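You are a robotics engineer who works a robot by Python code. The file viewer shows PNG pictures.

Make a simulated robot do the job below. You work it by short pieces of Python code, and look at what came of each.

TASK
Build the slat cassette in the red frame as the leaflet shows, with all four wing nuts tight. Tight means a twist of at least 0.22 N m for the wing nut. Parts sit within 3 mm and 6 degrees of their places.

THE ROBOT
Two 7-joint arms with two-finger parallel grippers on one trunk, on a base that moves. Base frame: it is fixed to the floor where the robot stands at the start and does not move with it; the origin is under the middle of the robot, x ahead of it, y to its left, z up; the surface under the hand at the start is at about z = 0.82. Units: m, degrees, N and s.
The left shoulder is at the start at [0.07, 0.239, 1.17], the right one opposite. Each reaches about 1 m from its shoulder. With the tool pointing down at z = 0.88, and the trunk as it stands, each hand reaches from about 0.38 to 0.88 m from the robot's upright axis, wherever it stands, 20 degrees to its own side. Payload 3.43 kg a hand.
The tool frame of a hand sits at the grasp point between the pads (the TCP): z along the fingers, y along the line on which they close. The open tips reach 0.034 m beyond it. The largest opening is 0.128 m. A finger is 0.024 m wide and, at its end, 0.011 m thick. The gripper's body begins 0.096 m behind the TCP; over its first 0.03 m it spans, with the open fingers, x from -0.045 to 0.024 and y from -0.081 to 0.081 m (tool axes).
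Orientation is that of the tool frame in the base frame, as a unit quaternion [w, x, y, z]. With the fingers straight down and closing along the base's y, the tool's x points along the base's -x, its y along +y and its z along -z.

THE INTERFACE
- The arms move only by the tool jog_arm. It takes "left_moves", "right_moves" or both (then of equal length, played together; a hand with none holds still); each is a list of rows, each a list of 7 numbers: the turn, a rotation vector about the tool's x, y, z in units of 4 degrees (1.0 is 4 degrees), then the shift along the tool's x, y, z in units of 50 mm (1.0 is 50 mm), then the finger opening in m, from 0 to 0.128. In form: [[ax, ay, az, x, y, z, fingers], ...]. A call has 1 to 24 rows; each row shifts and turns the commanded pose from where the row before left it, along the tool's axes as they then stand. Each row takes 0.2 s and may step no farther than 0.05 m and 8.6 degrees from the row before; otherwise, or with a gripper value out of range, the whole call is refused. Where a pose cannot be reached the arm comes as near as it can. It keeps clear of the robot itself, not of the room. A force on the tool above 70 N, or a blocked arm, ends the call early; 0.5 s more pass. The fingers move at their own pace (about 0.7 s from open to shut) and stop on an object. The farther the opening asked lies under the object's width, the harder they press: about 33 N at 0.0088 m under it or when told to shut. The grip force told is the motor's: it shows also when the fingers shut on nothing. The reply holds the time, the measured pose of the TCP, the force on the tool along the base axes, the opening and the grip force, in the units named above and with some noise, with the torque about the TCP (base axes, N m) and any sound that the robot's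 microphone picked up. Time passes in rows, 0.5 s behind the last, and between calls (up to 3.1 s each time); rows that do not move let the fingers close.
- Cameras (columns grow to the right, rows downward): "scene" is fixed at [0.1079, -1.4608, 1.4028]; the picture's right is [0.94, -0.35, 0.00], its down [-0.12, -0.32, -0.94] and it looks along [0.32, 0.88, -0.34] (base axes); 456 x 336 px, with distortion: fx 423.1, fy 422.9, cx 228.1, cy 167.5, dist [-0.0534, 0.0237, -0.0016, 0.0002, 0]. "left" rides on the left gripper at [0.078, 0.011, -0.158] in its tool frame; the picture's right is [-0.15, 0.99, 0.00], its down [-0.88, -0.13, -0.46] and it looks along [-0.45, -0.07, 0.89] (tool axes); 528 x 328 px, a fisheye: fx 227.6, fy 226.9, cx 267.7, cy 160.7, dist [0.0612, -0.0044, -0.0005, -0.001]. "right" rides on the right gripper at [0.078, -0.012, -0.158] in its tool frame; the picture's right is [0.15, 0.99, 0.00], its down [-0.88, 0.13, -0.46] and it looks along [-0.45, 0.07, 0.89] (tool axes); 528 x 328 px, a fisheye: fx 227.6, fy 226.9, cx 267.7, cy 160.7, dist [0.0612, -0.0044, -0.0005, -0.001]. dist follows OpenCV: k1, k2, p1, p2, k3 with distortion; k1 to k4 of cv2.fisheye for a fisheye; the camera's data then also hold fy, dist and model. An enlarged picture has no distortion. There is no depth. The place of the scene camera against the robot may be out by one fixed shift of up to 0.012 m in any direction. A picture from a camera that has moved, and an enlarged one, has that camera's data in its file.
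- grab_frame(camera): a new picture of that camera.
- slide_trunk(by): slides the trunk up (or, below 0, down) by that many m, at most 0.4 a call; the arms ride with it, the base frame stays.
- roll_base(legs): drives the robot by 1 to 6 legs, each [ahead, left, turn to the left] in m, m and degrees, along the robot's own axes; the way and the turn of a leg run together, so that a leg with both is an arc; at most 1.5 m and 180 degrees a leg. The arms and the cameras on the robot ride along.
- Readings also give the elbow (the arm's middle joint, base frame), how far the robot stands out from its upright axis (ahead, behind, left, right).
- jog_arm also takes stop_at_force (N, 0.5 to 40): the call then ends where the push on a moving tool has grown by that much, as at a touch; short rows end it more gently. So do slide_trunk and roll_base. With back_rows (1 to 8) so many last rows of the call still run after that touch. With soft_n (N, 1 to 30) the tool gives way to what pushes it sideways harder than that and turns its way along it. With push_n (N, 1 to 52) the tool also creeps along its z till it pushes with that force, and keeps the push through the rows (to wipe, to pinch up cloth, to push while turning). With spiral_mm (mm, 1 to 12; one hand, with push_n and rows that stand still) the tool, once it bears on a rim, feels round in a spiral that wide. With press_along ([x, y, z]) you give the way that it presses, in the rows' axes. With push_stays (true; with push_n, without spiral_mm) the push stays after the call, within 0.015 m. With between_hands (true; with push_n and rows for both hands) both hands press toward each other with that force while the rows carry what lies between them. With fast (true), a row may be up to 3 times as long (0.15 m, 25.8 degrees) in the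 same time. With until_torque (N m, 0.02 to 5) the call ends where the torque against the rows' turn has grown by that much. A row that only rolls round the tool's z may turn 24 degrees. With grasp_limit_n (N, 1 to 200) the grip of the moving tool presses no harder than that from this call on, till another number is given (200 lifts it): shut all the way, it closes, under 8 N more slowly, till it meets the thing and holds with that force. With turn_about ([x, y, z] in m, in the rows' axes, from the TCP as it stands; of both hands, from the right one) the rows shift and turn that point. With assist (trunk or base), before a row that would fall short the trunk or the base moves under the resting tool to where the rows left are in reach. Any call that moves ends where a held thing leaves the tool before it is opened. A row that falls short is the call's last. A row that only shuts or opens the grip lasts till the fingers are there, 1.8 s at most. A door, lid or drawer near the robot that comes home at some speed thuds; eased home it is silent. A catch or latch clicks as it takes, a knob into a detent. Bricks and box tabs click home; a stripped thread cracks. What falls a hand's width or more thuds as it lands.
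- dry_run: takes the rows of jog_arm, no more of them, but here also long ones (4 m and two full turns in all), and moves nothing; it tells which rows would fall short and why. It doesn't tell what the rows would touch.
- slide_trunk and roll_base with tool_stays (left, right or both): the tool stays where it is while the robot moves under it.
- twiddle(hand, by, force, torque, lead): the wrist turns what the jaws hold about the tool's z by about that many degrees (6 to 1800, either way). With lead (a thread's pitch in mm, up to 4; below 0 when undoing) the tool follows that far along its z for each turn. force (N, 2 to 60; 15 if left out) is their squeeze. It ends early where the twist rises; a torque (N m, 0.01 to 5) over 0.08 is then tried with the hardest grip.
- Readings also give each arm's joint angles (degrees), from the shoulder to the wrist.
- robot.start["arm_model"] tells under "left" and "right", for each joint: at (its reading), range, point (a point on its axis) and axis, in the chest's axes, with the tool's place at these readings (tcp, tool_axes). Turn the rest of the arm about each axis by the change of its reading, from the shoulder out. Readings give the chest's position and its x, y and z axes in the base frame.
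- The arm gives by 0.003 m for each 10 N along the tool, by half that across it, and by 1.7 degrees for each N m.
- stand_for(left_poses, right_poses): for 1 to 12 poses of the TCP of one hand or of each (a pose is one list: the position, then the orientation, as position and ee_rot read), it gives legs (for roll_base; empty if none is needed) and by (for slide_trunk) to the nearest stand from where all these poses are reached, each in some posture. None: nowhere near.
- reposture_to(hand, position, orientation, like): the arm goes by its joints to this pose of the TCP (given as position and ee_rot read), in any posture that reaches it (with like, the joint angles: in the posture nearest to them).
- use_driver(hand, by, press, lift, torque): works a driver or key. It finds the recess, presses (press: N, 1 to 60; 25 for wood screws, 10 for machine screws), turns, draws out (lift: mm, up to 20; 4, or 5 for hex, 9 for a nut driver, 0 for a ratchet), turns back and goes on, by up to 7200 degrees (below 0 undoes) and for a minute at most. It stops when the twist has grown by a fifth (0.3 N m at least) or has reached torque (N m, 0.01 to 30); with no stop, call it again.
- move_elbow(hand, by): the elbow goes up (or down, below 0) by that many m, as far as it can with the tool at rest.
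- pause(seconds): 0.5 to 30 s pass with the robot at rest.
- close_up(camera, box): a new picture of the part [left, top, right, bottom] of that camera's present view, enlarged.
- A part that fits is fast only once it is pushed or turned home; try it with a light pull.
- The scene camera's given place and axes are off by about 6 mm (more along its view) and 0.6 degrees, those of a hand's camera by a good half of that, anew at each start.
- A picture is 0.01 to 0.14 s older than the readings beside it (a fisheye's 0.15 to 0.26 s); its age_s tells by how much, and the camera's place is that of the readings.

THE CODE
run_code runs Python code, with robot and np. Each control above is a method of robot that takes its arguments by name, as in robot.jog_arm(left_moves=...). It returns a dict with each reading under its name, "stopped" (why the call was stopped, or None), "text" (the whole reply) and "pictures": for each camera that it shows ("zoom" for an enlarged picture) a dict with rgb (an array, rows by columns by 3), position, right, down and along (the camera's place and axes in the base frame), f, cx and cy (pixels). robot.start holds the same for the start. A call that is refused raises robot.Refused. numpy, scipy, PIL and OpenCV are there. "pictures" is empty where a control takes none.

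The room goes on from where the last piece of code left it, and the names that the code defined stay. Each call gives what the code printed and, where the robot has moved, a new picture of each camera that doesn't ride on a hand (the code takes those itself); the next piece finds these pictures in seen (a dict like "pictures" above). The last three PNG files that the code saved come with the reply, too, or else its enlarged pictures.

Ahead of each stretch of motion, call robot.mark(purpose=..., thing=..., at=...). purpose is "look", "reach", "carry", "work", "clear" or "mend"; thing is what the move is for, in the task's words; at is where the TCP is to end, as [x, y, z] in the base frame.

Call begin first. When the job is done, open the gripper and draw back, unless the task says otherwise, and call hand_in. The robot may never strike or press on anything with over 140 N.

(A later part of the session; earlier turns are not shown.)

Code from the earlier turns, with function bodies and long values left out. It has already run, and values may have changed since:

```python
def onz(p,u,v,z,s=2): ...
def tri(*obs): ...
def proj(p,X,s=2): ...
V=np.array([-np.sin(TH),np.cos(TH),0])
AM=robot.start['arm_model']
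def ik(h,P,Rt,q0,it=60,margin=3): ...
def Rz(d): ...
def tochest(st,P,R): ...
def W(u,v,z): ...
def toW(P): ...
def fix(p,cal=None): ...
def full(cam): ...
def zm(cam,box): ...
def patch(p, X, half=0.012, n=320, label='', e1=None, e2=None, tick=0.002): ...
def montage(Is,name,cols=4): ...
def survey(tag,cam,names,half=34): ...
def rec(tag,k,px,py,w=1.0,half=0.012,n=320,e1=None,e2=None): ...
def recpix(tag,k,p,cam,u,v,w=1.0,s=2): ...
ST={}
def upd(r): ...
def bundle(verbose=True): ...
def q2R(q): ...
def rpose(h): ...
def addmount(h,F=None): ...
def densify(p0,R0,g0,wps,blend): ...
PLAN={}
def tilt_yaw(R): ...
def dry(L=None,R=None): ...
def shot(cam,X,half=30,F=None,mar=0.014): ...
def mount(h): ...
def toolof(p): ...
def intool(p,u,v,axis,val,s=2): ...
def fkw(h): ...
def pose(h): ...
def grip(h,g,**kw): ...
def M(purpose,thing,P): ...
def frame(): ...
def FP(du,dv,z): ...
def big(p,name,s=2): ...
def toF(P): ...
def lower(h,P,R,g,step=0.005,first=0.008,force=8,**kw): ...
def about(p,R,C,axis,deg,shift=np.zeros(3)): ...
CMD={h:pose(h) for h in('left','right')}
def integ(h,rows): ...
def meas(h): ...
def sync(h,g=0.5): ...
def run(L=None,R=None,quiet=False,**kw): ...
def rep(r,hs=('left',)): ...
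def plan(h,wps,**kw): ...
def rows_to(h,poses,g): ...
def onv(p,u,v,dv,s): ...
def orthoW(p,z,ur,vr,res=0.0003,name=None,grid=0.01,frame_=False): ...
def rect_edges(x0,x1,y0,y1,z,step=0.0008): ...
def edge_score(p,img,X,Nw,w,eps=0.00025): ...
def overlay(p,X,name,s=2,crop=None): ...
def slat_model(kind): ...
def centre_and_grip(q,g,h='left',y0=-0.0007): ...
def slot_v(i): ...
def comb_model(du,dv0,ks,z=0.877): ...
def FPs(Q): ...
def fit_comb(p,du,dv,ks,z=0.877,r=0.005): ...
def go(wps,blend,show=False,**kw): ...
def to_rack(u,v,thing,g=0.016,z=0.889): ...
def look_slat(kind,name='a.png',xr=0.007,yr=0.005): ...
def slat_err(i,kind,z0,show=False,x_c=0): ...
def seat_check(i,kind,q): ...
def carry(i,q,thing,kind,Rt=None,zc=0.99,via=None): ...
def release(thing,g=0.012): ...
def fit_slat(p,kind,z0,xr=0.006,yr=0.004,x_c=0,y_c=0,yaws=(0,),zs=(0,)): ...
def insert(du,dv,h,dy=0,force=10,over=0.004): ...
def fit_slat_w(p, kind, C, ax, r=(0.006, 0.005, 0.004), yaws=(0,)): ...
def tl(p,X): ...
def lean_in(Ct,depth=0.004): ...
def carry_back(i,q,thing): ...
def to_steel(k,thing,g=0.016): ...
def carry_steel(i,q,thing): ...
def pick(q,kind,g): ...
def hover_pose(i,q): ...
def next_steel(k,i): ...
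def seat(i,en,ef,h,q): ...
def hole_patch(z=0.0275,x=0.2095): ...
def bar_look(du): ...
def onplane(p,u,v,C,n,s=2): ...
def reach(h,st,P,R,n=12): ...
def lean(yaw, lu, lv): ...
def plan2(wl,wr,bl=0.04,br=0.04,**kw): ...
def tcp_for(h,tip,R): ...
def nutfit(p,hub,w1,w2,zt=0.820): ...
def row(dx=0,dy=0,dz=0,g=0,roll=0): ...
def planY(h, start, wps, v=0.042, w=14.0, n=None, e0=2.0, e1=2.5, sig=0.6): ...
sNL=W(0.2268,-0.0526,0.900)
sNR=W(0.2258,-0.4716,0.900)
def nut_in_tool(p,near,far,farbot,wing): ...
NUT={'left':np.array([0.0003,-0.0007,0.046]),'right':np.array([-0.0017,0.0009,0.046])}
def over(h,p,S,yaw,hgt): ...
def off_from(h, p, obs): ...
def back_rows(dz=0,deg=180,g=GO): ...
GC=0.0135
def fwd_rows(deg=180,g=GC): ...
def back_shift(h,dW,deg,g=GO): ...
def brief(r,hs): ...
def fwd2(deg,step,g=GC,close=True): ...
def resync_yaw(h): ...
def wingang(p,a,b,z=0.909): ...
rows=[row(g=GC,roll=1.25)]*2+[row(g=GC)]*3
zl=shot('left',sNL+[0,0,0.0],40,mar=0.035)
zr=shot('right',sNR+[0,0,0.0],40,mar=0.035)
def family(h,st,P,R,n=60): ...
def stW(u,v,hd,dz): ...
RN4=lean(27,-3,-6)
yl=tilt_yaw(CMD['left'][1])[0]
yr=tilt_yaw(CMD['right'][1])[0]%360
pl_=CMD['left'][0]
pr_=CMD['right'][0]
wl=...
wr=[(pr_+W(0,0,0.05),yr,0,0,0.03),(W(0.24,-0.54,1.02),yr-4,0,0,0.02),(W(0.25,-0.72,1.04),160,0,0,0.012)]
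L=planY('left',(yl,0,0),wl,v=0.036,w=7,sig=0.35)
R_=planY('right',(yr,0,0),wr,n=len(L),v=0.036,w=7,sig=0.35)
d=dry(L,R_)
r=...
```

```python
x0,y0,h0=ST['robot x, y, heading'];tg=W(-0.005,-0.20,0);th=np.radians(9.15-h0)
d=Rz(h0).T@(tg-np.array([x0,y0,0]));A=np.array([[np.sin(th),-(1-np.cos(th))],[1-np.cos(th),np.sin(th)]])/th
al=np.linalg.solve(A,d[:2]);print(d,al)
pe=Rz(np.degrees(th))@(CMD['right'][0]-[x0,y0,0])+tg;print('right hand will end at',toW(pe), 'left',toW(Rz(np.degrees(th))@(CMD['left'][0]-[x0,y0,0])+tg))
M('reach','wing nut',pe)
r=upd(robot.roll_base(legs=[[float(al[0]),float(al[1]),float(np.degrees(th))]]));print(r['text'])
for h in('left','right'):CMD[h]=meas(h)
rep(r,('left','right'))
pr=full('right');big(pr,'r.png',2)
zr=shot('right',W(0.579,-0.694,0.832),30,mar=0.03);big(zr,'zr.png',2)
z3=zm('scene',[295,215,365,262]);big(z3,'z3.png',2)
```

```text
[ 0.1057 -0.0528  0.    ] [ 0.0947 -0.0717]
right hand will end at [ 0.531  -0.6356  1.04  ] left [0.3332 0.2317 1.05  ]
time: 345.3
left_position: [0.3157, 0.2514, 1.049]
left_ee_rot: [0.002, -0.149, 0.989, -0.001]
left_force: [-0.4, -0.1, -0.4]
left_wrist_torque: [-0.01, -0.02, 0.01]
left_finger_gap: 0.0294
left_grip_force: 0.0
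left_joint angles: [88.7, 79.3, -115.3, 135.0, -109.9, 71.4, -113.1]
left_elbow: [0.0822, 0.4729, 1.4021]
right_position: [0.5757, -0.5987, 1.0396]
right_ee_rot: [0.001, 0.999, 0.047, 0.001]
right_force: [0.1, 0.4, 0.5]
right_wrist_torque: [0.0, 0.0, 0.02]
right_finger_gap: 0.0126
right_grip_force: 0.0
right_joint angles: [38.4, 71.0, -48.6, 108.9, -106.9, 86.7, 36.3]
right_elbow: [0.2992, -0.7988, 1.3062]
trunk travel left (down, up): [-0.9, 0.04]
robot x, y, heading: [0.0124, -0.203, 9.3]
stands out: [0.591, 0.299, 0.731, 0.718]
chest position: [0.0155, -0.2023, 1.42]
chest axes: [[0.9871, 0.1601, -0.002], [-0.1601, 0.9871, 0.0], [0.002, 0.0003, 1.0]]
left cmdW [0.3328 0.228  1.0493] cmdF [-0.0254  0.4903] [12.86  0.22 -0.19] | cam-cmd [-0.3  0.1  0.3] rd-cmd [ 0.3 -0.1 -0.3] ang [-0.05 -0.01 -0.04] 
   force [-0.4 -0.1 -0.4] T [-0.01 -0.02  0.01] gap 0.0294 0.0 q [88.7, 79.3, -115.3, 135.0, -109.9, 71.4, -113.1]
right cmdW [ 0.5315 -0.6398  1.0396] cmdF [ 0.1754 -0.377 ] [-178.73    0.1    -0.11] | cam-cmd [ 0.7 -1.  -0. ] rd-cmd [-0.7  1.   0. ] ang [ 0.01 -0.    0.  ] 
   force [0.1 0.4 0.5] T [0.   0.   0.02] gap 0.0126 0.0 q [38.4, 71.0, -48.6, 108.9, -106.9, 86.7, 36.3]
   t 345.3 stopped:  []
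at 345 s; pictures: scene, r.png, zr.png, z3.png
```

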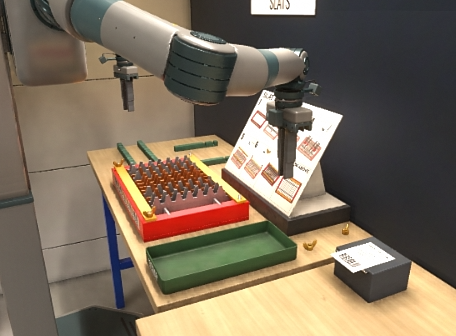

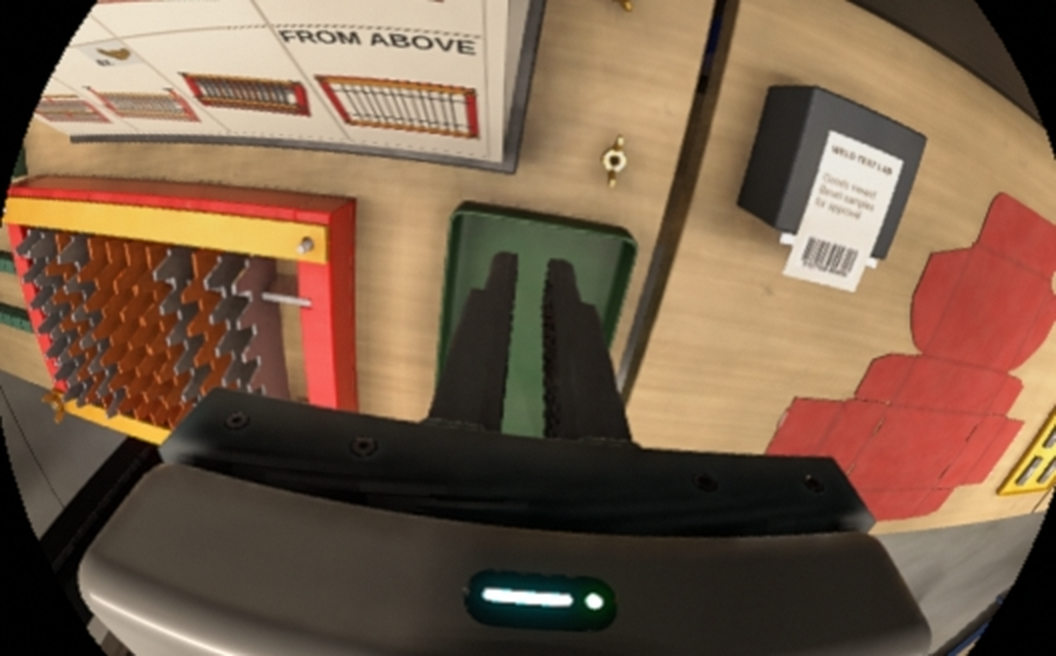

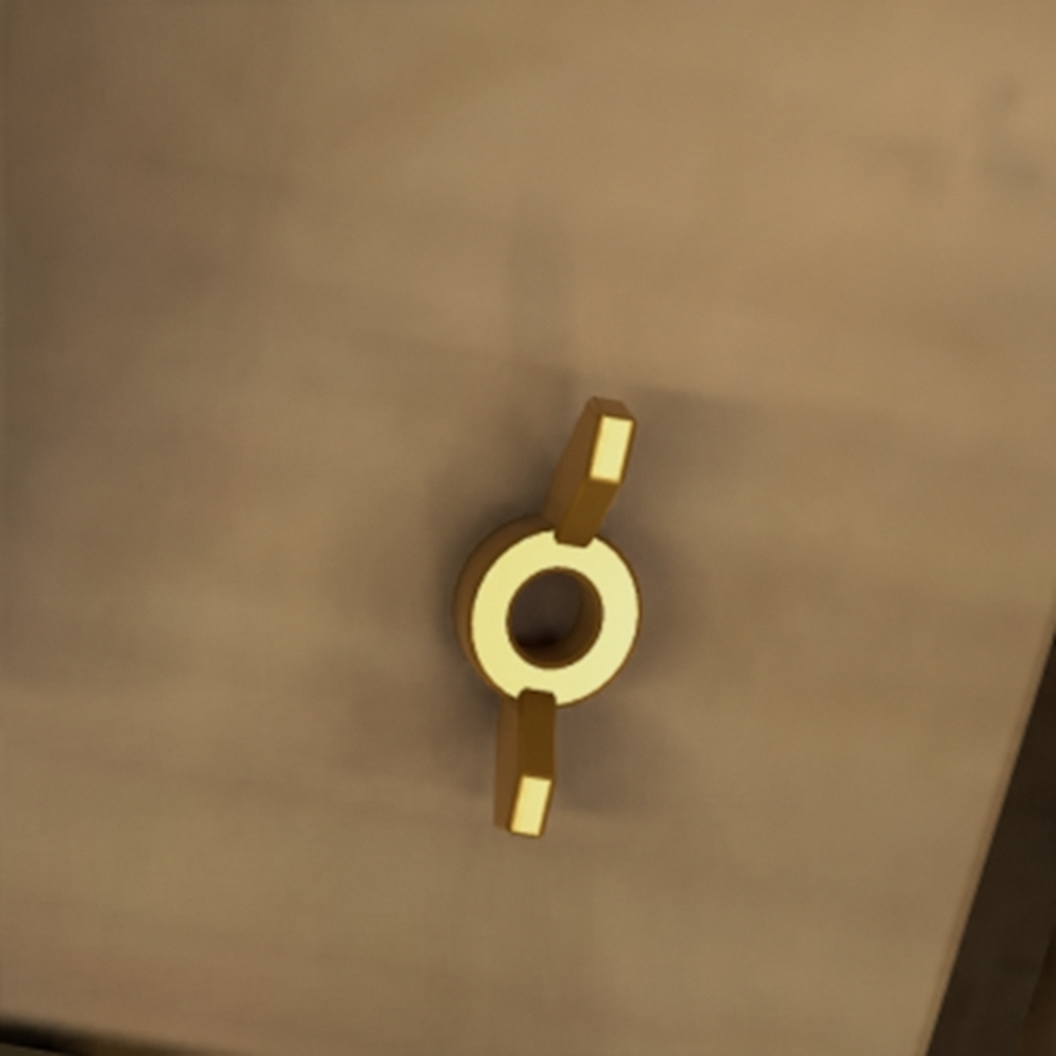

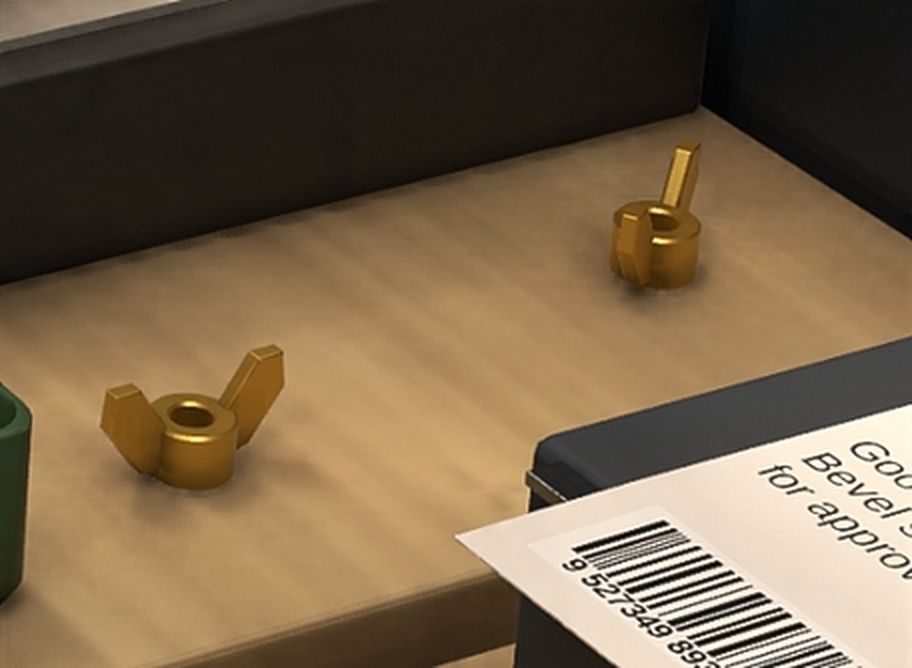

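```python
N3=nutfit(zr,(555,617),(613,448),(531,806));print(wingang(zr,(613,448),(531,806),0.8435))
print('tri',toW(tri((zr,555,617),(z3,196,412))[0]),tri((zr,555,617),(z3,196,412))[1])
z4=zm('right',[240,0,350,100]);big(z4,'z4.png',2)
zq=shot('right',W(0.4873,-0.4722,0.9),16);big(zq,'zq.png',2)
print(proj(zq,W(0.4873,-0.4722,0.9)))
```

```text
hubW [ 0.5757 -0.7002  0.832 ] wingsW [ 0.5757 -0.6999  0.8435] span 0.034 
 tool hub [ 41.8  60.  207.8] w1 [ 58.8  59.9 196.3] w2 [ 24.8  59.6 196.2]
(np.float64(0.7), np.float64(0.6))
tri [ 0.5759 -0.6994  0.8354] [0.0002, 0.0002]
[[550.4571 551.0135]]
at 345 s; pictures: z4.png, zq.png
```

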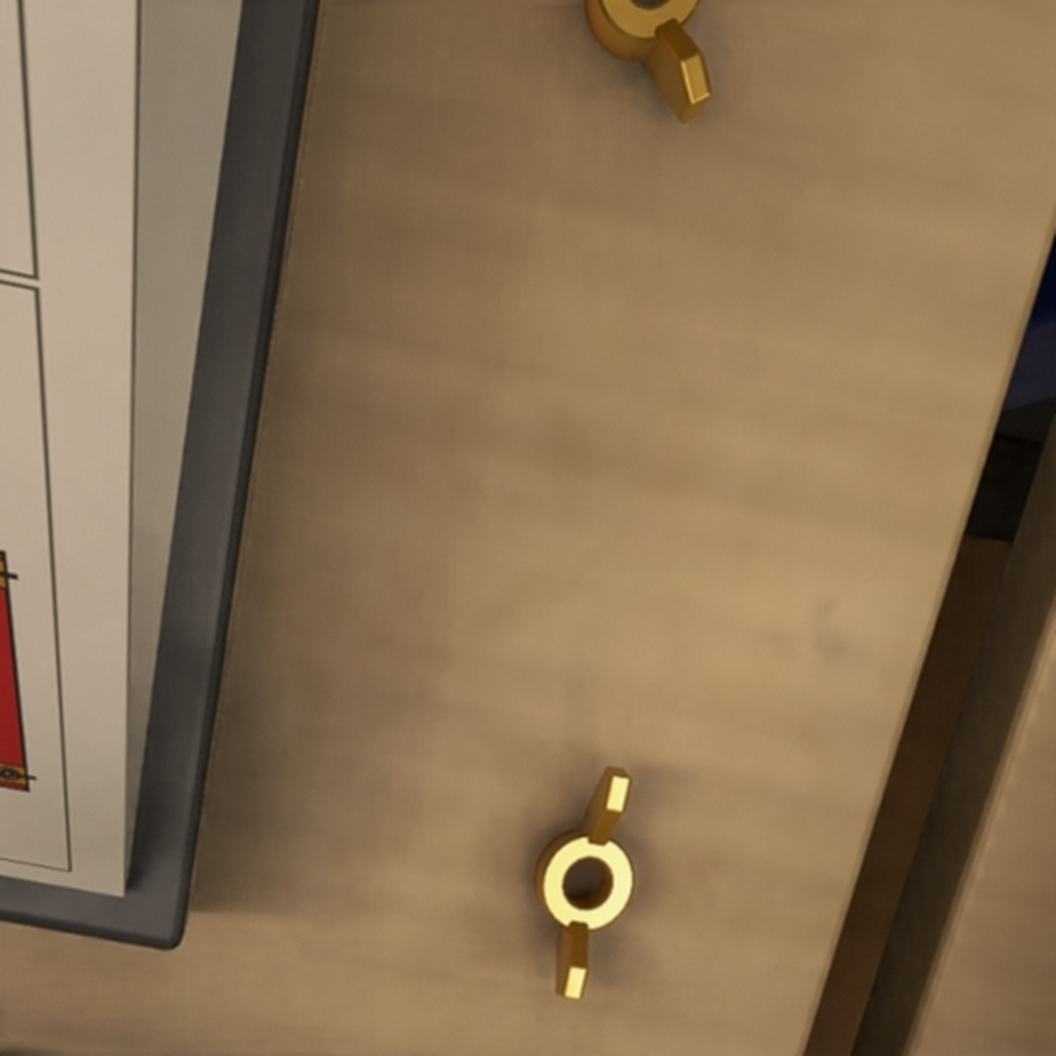

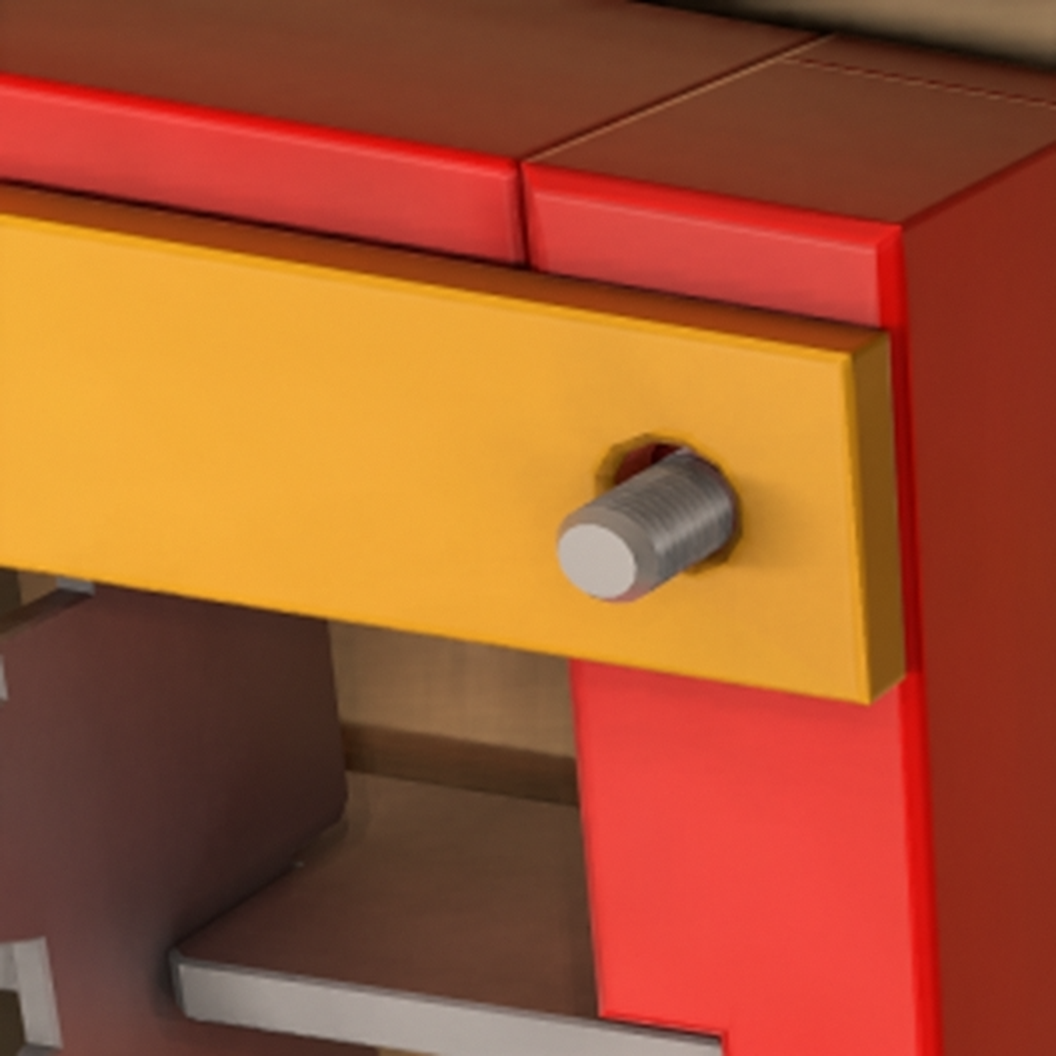

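```python
sFRr=onz(zq,597,561,0.9);print('sFR now',toW(sFRr))
N4=onz(z4,649,-13,0.832);w=onz(z4,695,77,0.8435);d=toW(N4-w);print('N4',toW(N4),np.degrees(np.arctan2(d[1],d[0])),np.linalg.norm(d[:2]))
print('board corner',toW(onz(z4,125,895,0.872)),'base edge',toW(onz(z4,178,945,0.868)),toW(onz(z4,316,0,0.868)))
RN3=lean(180.7,0,0);pN=tcp_for('right',N3+[0,0,0.018],RN3)
y=tilt_yaw(CMD['right'][1])[0]%360
R_=planY('right',(y,0,0),[(pN+W(-0.008,0,0.07),180.7,0,0,0.012),(pN,180.7,0,0,0.012)],v=0.04,sig=0.5)
d=dry(None,R_)
if 'every row' in d['text']:
    M('reach','wing nut',pN)
    r=run(None,R_)
    zr=shot('right',N3+[0,0,0.008],30,mar=0.022);big(zr,'zr.png',2)
```

```text
sFR now [ 0.4871 -0.4757  0.9   ]
N4 [ 0.7079 -0.6762  0.832 ] 34.33600513074308 0.01518885561717637
board corner [ 0.5641 -0.6145  0.872 ] base edge [ 0.5569 -0.6246  0.868 ] [ 0.6887 -0.6251  0.868 ]
7 rows; every row is in reach
right cmdW [ 0.5776 -0.6989  0.884 ] cmdF [ 0.2216 -0.4359] [-179.3    0.    -0. ] | cam-cmd [ 0.1  0.4 -0.4] rd-cmd [-1.6  1.  -0.7] ang [ 0.07 -0.13  0.11] 
   force [ 0.3  1.1 -0.1] T [-0.   -0.01 -0.01] gap 0.0126 0.0 q [33.3, 60.3, -52.1, 80.9, -112.7, 72.6, 19.3]
   t 347.2 stopped:  []
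at 347 s; pictures: scene, zr.png
```

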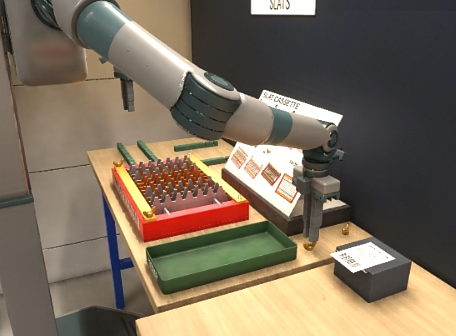

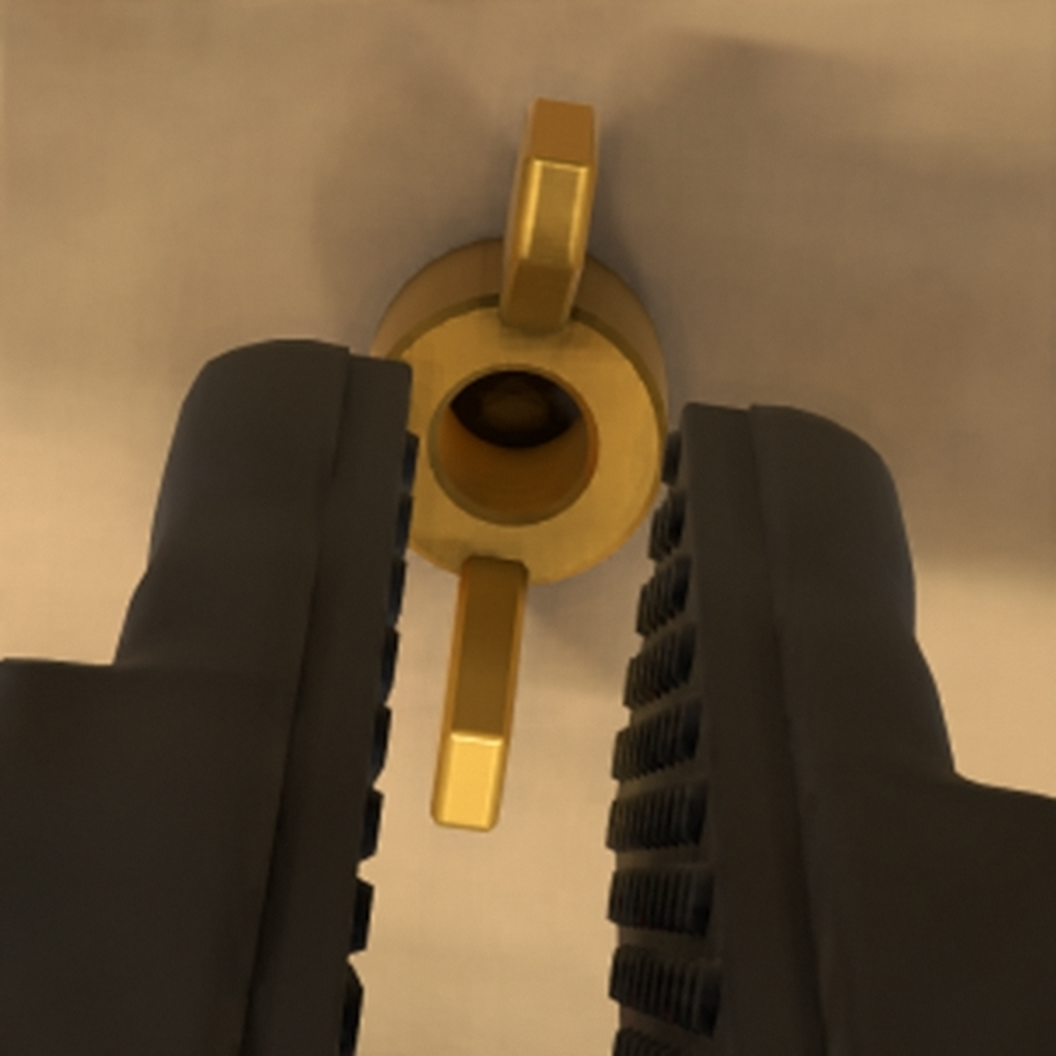

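```python
c=nutfit(zr,(514,444),(555,213),(470,783))
t=tl(zr,c);wm=(tl(zr,onz(zr,555,213,0.8435))+tl(zr,onz(zr,470,783,0.8435)))/2
e=((t[:2]+wm[:2])/2-np.array([-0.0015,0.0008]))*1000;print('corr',e,'depth',(t[2]-0.034)*1000)
D=(t[2]-0.034)*1000
Rr=[row(e[0]*0.8,e[1]*0.6,4,0.012),row(0,0,4.5,0.0085),row(0,0,4,0.0085),row(0,0,D-2.5-12.5,0.0085)]+[row(0,0,0.9,0.0085)]*9
M('reach','wing nut',CMD['right'][0]-[0,0,D/1000])
r=run(None,Rr,stop_at_force=3)
if r['stopped'] and abs(CMD['right'][0][2]-0.866)<0.003:
    r=run(None,[row(g=0)])
zr=shot('right',N3+[0,0,0.008],30,mar=0.022);big(zr,'zr.png',2)
zs=shot('scene',N3+[0,0,0.01],18);big(zs,'zs.png',2)
```

```text
hubW [ 0.5784 -0.6986  0.832 ] wingsW [ 0.5789 -0.6985  0.8435] span 0.0331 
 tool hub [ 0.8  0.2 51.6] w1 [17.8  0.1 40.1] w2 [-15.3   0.1  40.2]
corr [ 2.5064 -0.6585] depth 17.631299906086717
right cmdW [ 0.5796 -0.6984  0.8658] cmdF [ 0.2236 -0.4355] [-179.3    0.    -0. ] | cam-cmd [-1.1  0.8 -0.5] rd-cmd [-2.1  0.6  0.5] ang [ 0.07 -0.1   0.06] 
   force [ 0.7 -0.2  0.1] T [0.   0.   0.01] gap 0.0084 0.1 q [32.9, 58.7, -52.6, 78.3, -113.5, 71.1, 18.3]
   t 349.9 stopped: stopped in row 11 (right hand): the force on the tool changed by as much as was asked; the []
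right cmdW [ 0.5796 -0.6984  0.8658] cmdF [ 0.2236 -0.4355] [-179.3    0.    -0. ] | cam-cmd [-1.3  0.8 -0.6] rd-cmd [-2.3  0.6  0.6] ang [ 0.06 -0.16  0.03] 
   force [ 0.5 -0.5  0.2] T [-0.01  0.   -0.01] gap 0.003 33.2 q [32.9, 58.7, -52.6, 78.3, -113.5, 71.2, 18.3]
   t 350.5 stopped:  []
at 351 s; pictures: scene, zr.png, zs.png
```

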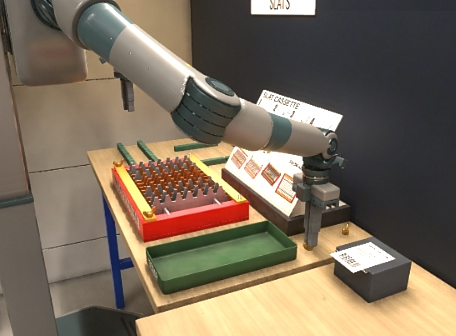

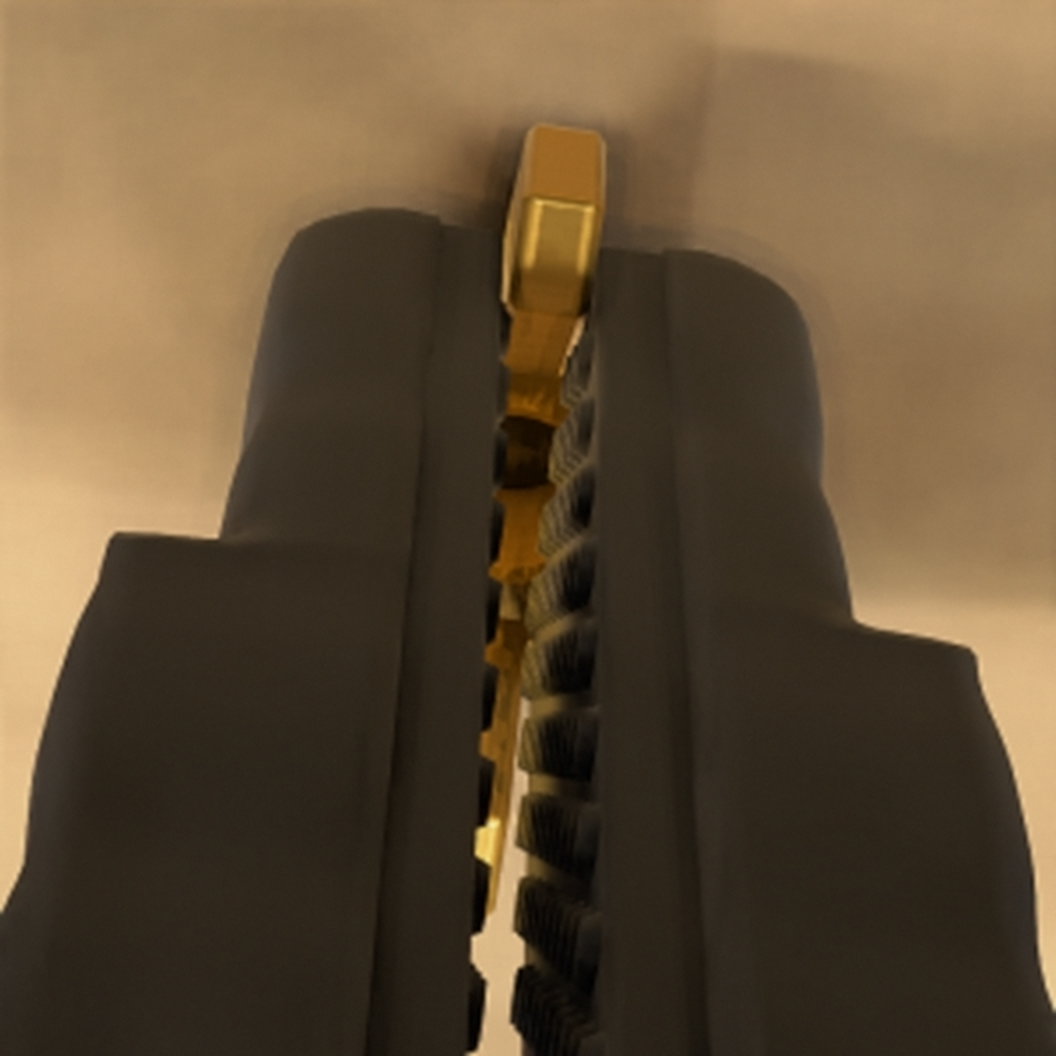

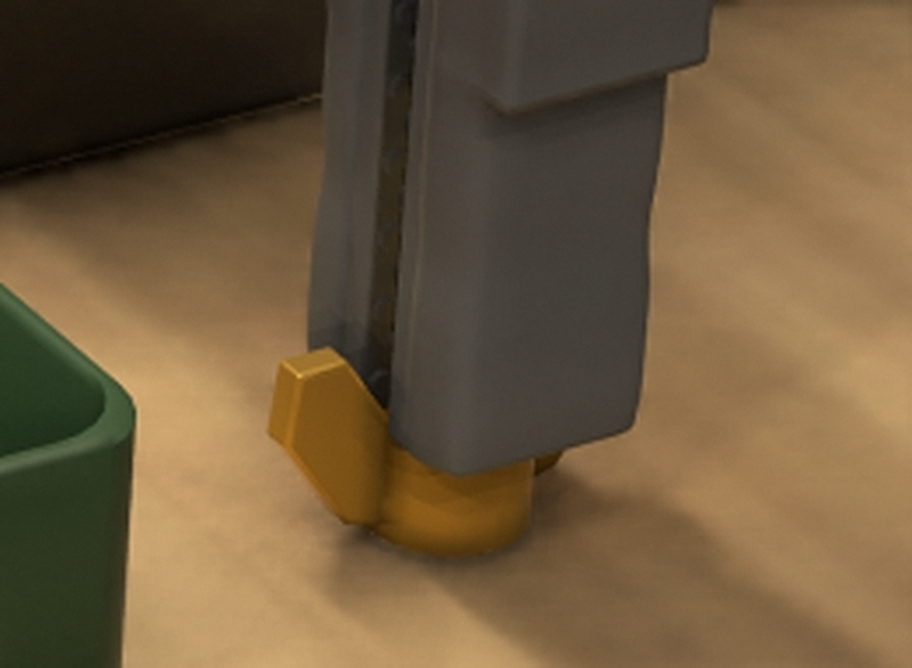

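```python
sFL=W(0.4881,-0.0567,0.900)
p0=CMD['right'][0]
wr=[(p0+W(-0.004,0,0.06),184,0,0,0),(W(0.52,-0.63,0.99),215,0,0,0),(W(0.503,-0.14,1.0),385,0,0,0),(sFL+W(0.018,-0.012,0.072),400,0,0,0)]
R_=planY('right',(180.7,0,0),wr,v=0.042,w=14)
print(np.array([np.r_[toW(p),tilt_yaw(R)[0]] for p,R in PLAN['right']]).round(3))
d=dry(None,R_)
if 'every row' in d['text']:
    M('carry','wing nut',PLAN['right'][-1][0])
    r=run(None,R_,fast=True);print(r['right_elbow'])
    zr=shot('right',sFL+[0,0,0.01],40,mar=0.035);big(zr,'zr.png',2)
    zs=shot('scene',sFL+[0,0,0.02],24);big(zs,'zs.png',2)
```

```text
[[   0.579   -0.698    0.877 -178.642]
 [   0.575   -0.696    0.906 -176.185]
 [   0.563   -0.683    0.938 -169.125]
 [   0.544   -0.659    0.962 -158.313]
 [   0.527   -0.632    0.982 -146.602]
 [   0.519   -0.598    0.99  -133.862]
 [   0.518   -0.56     0.991 -120.548]
 [   0.516   -0.521    0.992 -107.181]
 [   0.515   -0.482    0.993  -93.813]
 [   0.514   -0.444    0.994  -80.445]
 [   0.512   -0.405    0.995  -67.077]
 [   0.511   -0.367    0.995  -53.709]
 [   0.51    -0.328    0.996  -40.341]
 [   0.508   -0.29     0.997  -26.973]
 [   0.507   -0.251    0.998  -13.605]
 [   0.506   -0.213    0.999   -0.238]
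 [   0.504   -0.174    0.999   13.007]
 [   0.504   -0.136    0.995   24.781]
 [   0.505   -0.1      0.984   33.346]
 [   0.506   -0.077    0.975   38.27 ]
 [   0.506   -0.069    0.972   40.   ]]
21 rows; every row is in reach
right cmdW [ 0.5061 -0.0687  0.972 ] cmdF [0.1486 0.1941] [40.  0. -0.] | cam-cmd [-0.1  1.8  1. ] rd-cmd [0.5 2.3 2.1] ang [-0.06 -0.1   0.15] 
   force [-0.4  0.1 -0.4] T [-0.04 -0.05  0.02] gap 0.003 32.7 q [63.9, 5.2, -88.6, 90.5, -116.1, 88.8, -129.8]
   t 355.6 stopped:  []
[0.5024, -0.3725, 1.23]
at 356 s; pictures: scene, zr.png, zs.png
```

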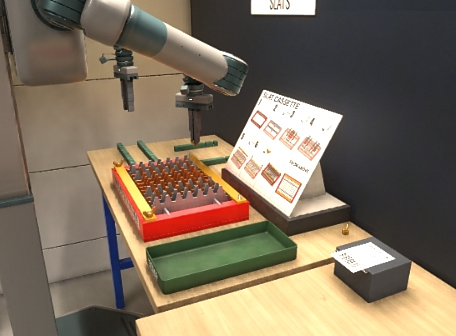

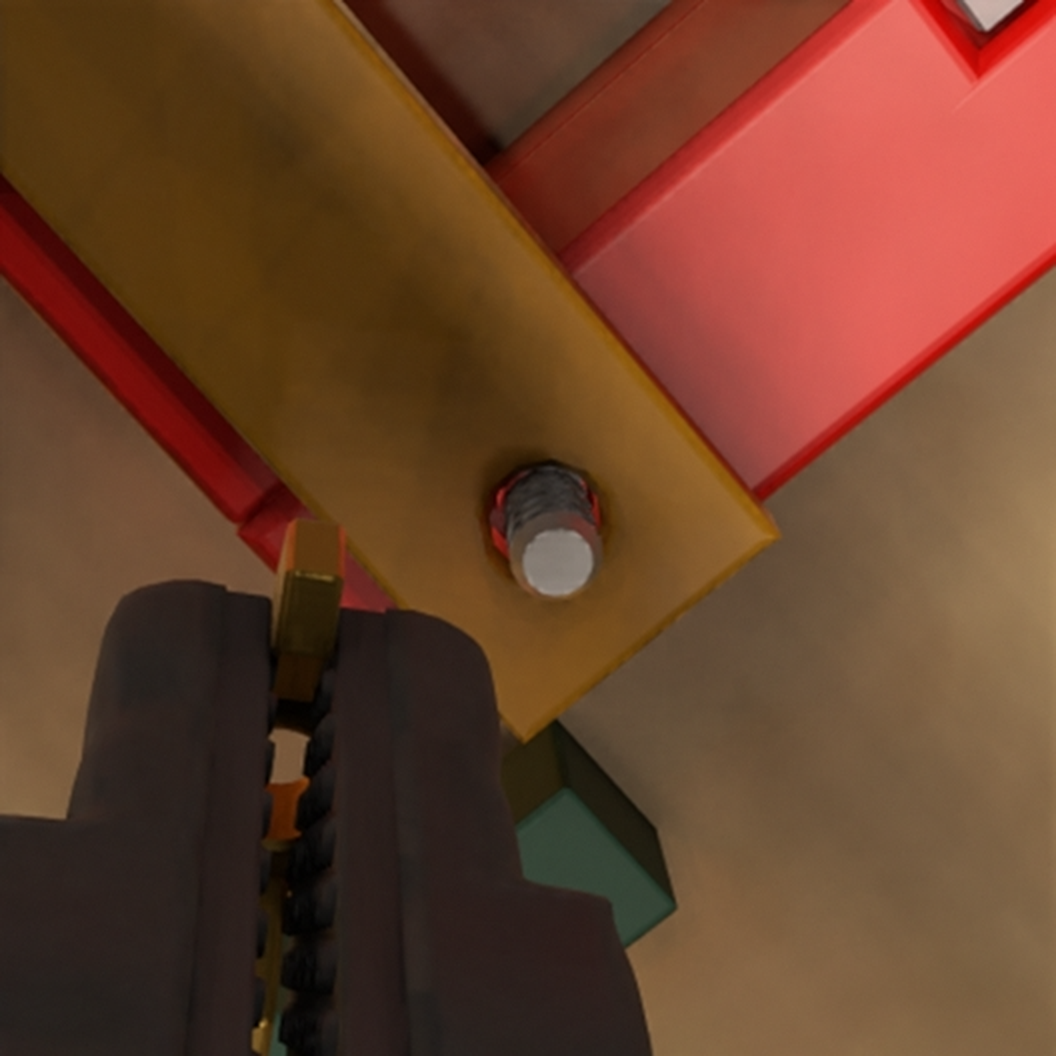

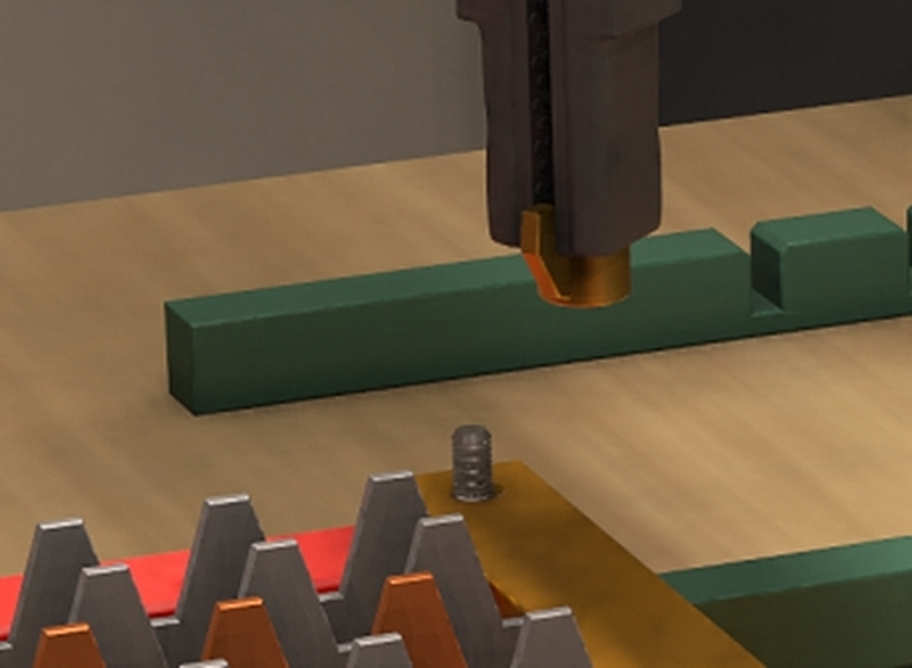

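```python
a,b,c,w=nut_in_tool(zr,(290,729),(280,848),(287,782),(309,612))
print(' tips',(intool(zr,271,600,2,0.034)*1000).round(1),(intool(zr,340,609,2,0.034)*1000).round(1))
SR=onz(zr,556,561,0.900);print(' stud',toW(SR),(tl(zr,SR)*1000).round(1),'dia',np.linalg.norm(onz(zr,520,561,0.9)-onz(zr,593,561,0.9)))
print(' bar corners',toW(onz(zr,777,535,0.885)-SR)*1000,toW(onz(zr,523,742,0.885)-SR)*1000)
zn=zm('right',[245,115,290,175]);big(zn,'zn.png',2)
P,R=toolof(zr);zs=shot('scene',P+R@np.array([0,0,0.036])+V*0.004,12);big(zs,'zs.png',2)
```

```text
near [ 1.   1.2 34. ] far [-8.4  1.8 34. ] farbot [-8.1  2.1 46. ] wing [13.9  0.7 22.5]
 tips [10.5 -1.5 34. ] [10.5  3.4 34. ]
 stud [ 0.488  -0.0516  0.9   ] [ 4.  23.  73.1] dia 0.006163557695042518
 bar corners [-14.0247  15.859  -15.    ] [ 15.6592  16.0066 -15.    ]
at 356 s; pictures: zn.png, zs.png
```

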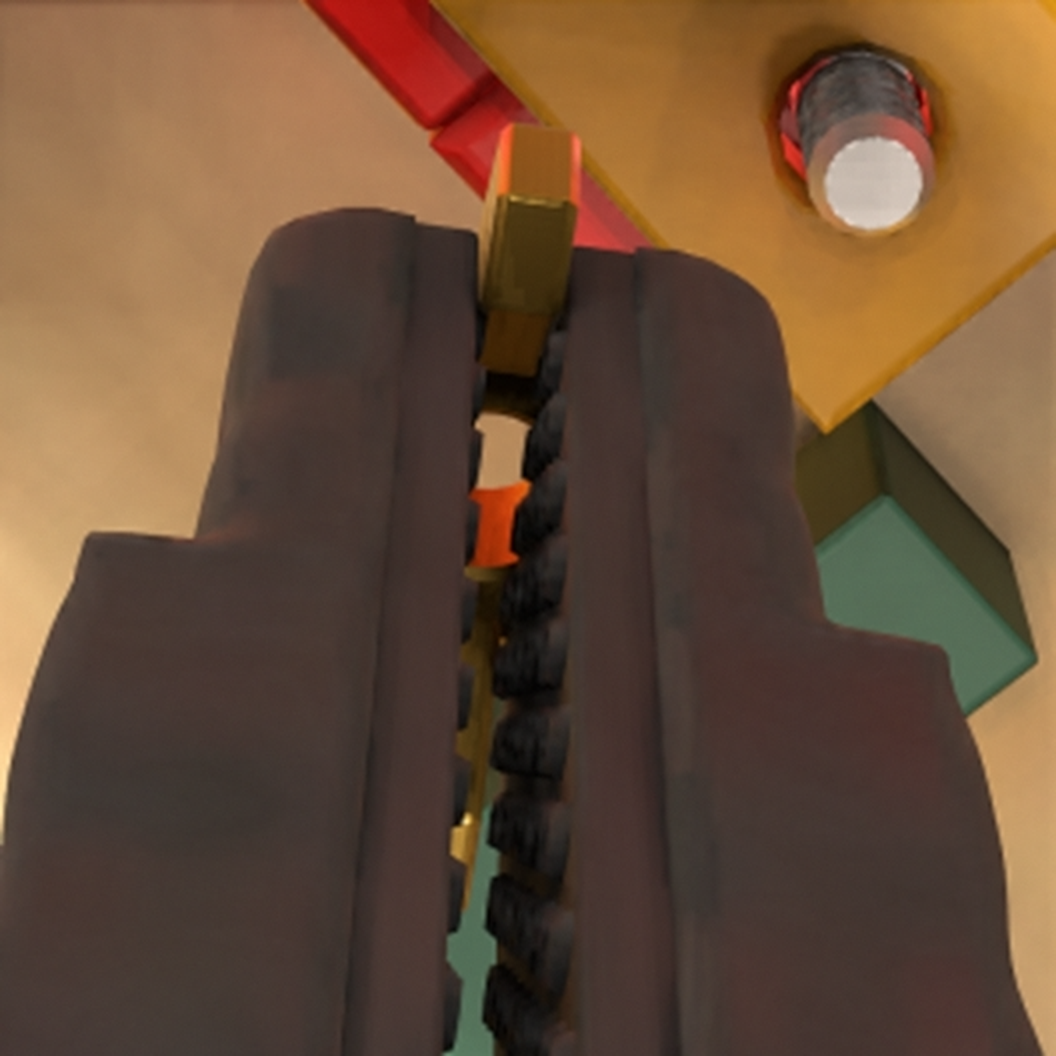

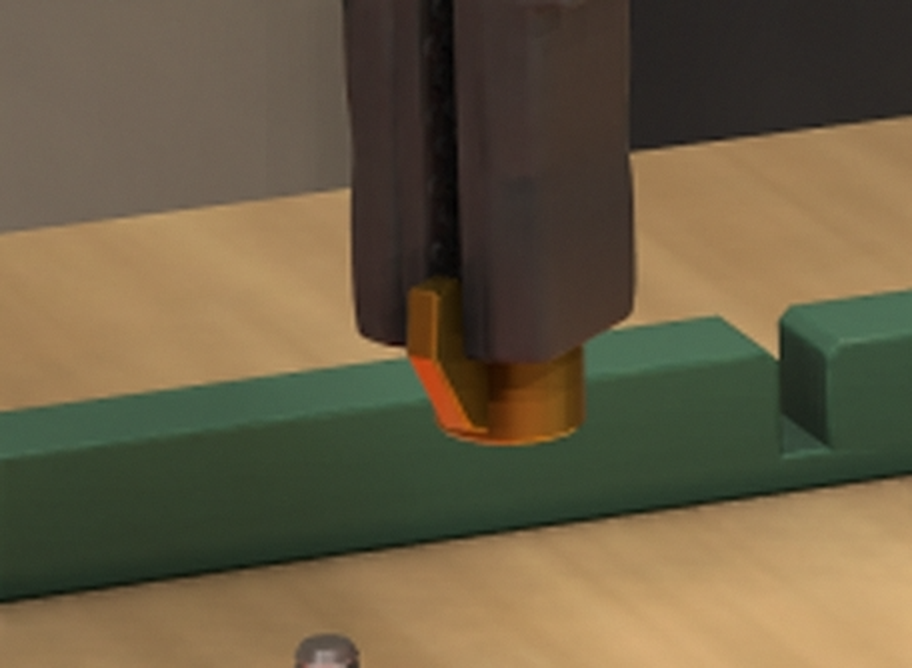

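```python
NUT['right']=np.array([-0.0033,0.0009,0.046])
pR=over('right',zr,SR,42,0.004)
R_=planY('right',(40,0,0),[(pR+[0,0,0.006],42,0,0,0),(pR,42,0,0,0)],v=0.012,w=6,e0=1.5,e1=2)
M('carry','wing nut',pR)
r=run(None,R_)
zr=shot('right',SR+[0,0,0.01],36,mar=0.028);big(zr,'zr.png',2)
zs=shot('scene',sFL+[0,0.003,0.005],14);big(zs,'zs.png',2)
print(proj(zr,np.array([SR+W(-0.014,0.0159,-0.015),SR+W(0.0157,0.016,-0.015)])))
```

```text
right cmdW [ 0.4862 -0.0563  0.949 ] cmdF [0.1287 0.2064] [42.  0. -0.] | cam-cmd [-1.4 -1.4  0.5] rd-cmd [ 0.4 -1.5  0.2] ang [-0.12 -0.29 -0.02] 
   force [ 0.4 -0.4 -0.5] T [-0.01  0.02 -0.02] gap 0.003 32.7 q [62.1, 3.5, -90.8, 89.9, -117.8, 87.5, -129.8]
   t 357.1 stopped:  []
[[819.8406 454.1725]
 [510.0287 690.4845]]
at 357 s; pictures: scene, zr.png, zs.png
```

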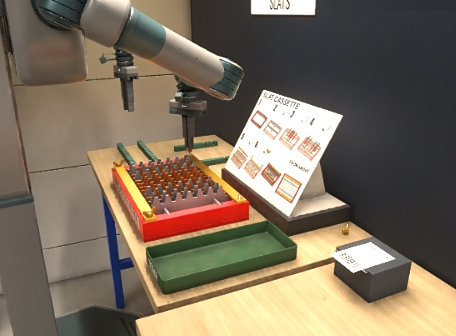

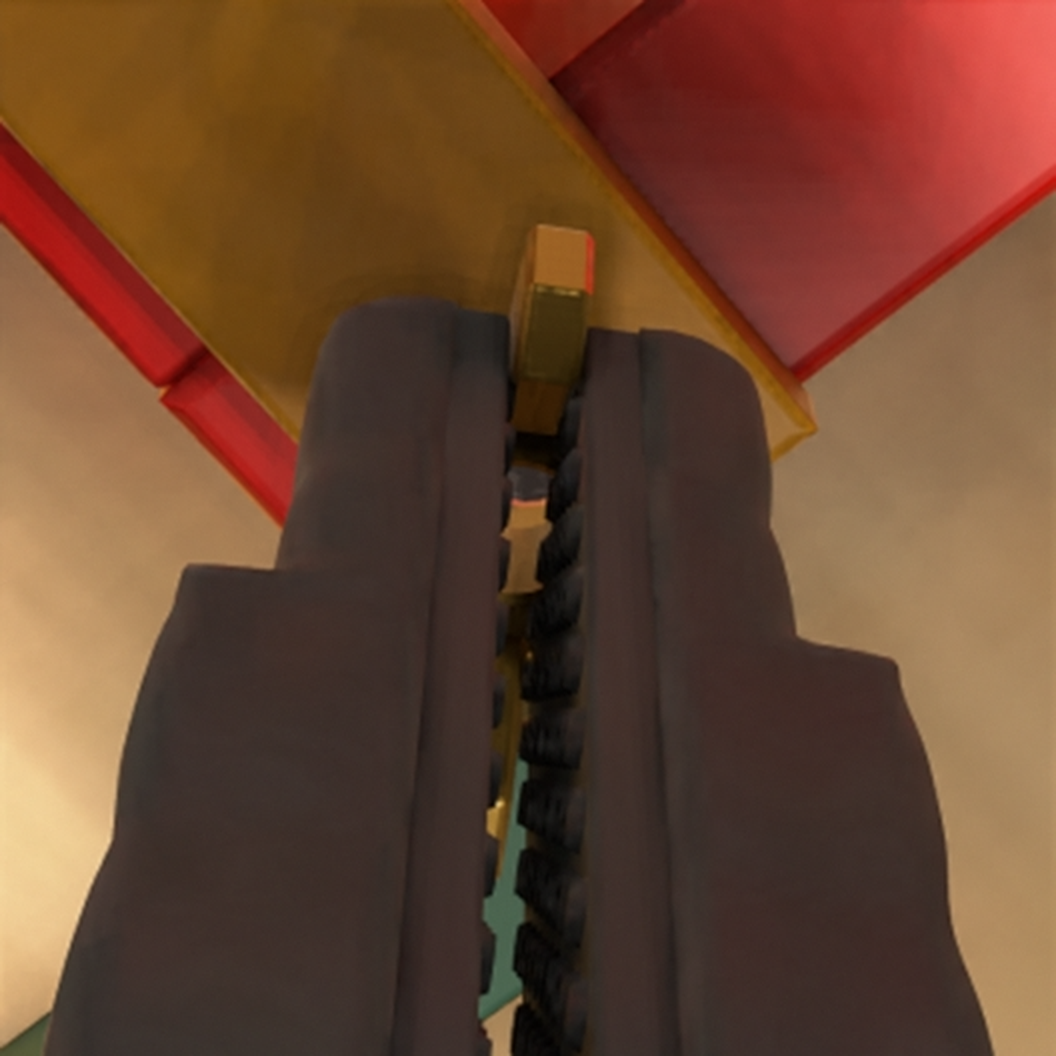

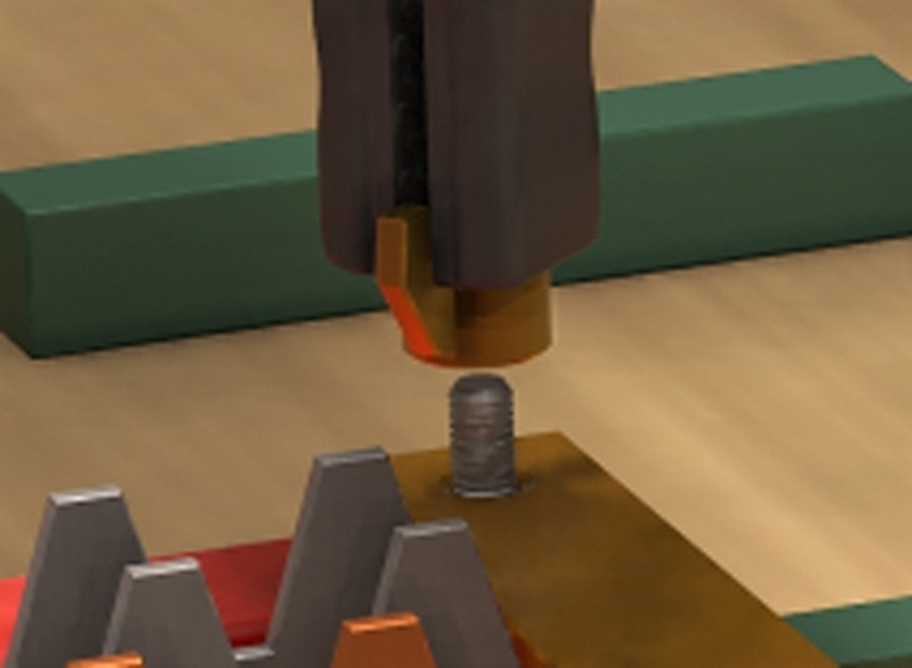

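```python
SR2,t=off_from('right',zr,[(815,430,0.885,(-14.0,15.9,-15))])
print('far rim',(tl(zr,onz(zr,528,507,0.899))*1000).round(1))
t=t*1000
if np.linalg.norm(t[:2])<1.6:
    k=0.5
    M('carry','wing nut',CMD['right'][0]+[0,0,-0.012])
    D=t[2]+9.0
    Rr=[row(t[0]*k,t[1]*k,2.0)]+[row(dz=(D-2.5-2)/3)]*3+[row(dz=0.9)]*8
    r=run(None,Rr,stop_at_force=4)
    zr=shot('right',SR+[0,0,0.01],36,mar=0.028);big(zr,'zr.png',2)
    zs=shot('scene',sFL+[0,0.003,0.005],14);big(zs,'zs.png',2)
```

```text
right stud - nut bottom, tool [-1.6  0.7  3.5] W [ 0.7  1.6 -3.5] studW [ 0.4871 -0.0533  0.9   ]
far rim [-8.5  2.3 50.5]
at 357 s; pictures: none, as the robot has not moved
```

```python
M('carry','wing nut',CMD['right'][0]+[0,0.0014,-0.012])
Rr=[row(-1.1,0.6,1.2),row(0,0,1.6),row(dz=2.2),row(dz=2.4),row(dz=2.2)]+[row(dz=0.9)]*8
r=run(None,Rr,stop_at_force=4)
zr=shot('right',SR+[0,0,0.01],36,mar=0.028);big(zr,'zr.png',2)
zs=shot('scene',sFL+[0,0.003,0.005],14);big(zs,'zs.png',2)
```

```text
right cmdW [ 0.4867 -0.0551  0.9376] cmdF [0.1291 0.2076] [42.  0. -0.] | cam-cmd [-0.9 -0.2 -0.4] rd-cmd [-0.6  0.7  0.4] ang [-0.09 -0.05 -0.07] 
   force [ 1.3 -2.5  0.4] T [ 0.01 -0.14 -0.02] gap 0.003 33.0 q [61.4, 3.1, -91.6, 88.4, -118.6, 86.2, -130.3]
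   t 360.2 stopped: stopped in row 13 (right hand): the force on the tool changed by as much as was asked; the []
at 360 s; pictures: scene, zr.png, zs.png
```

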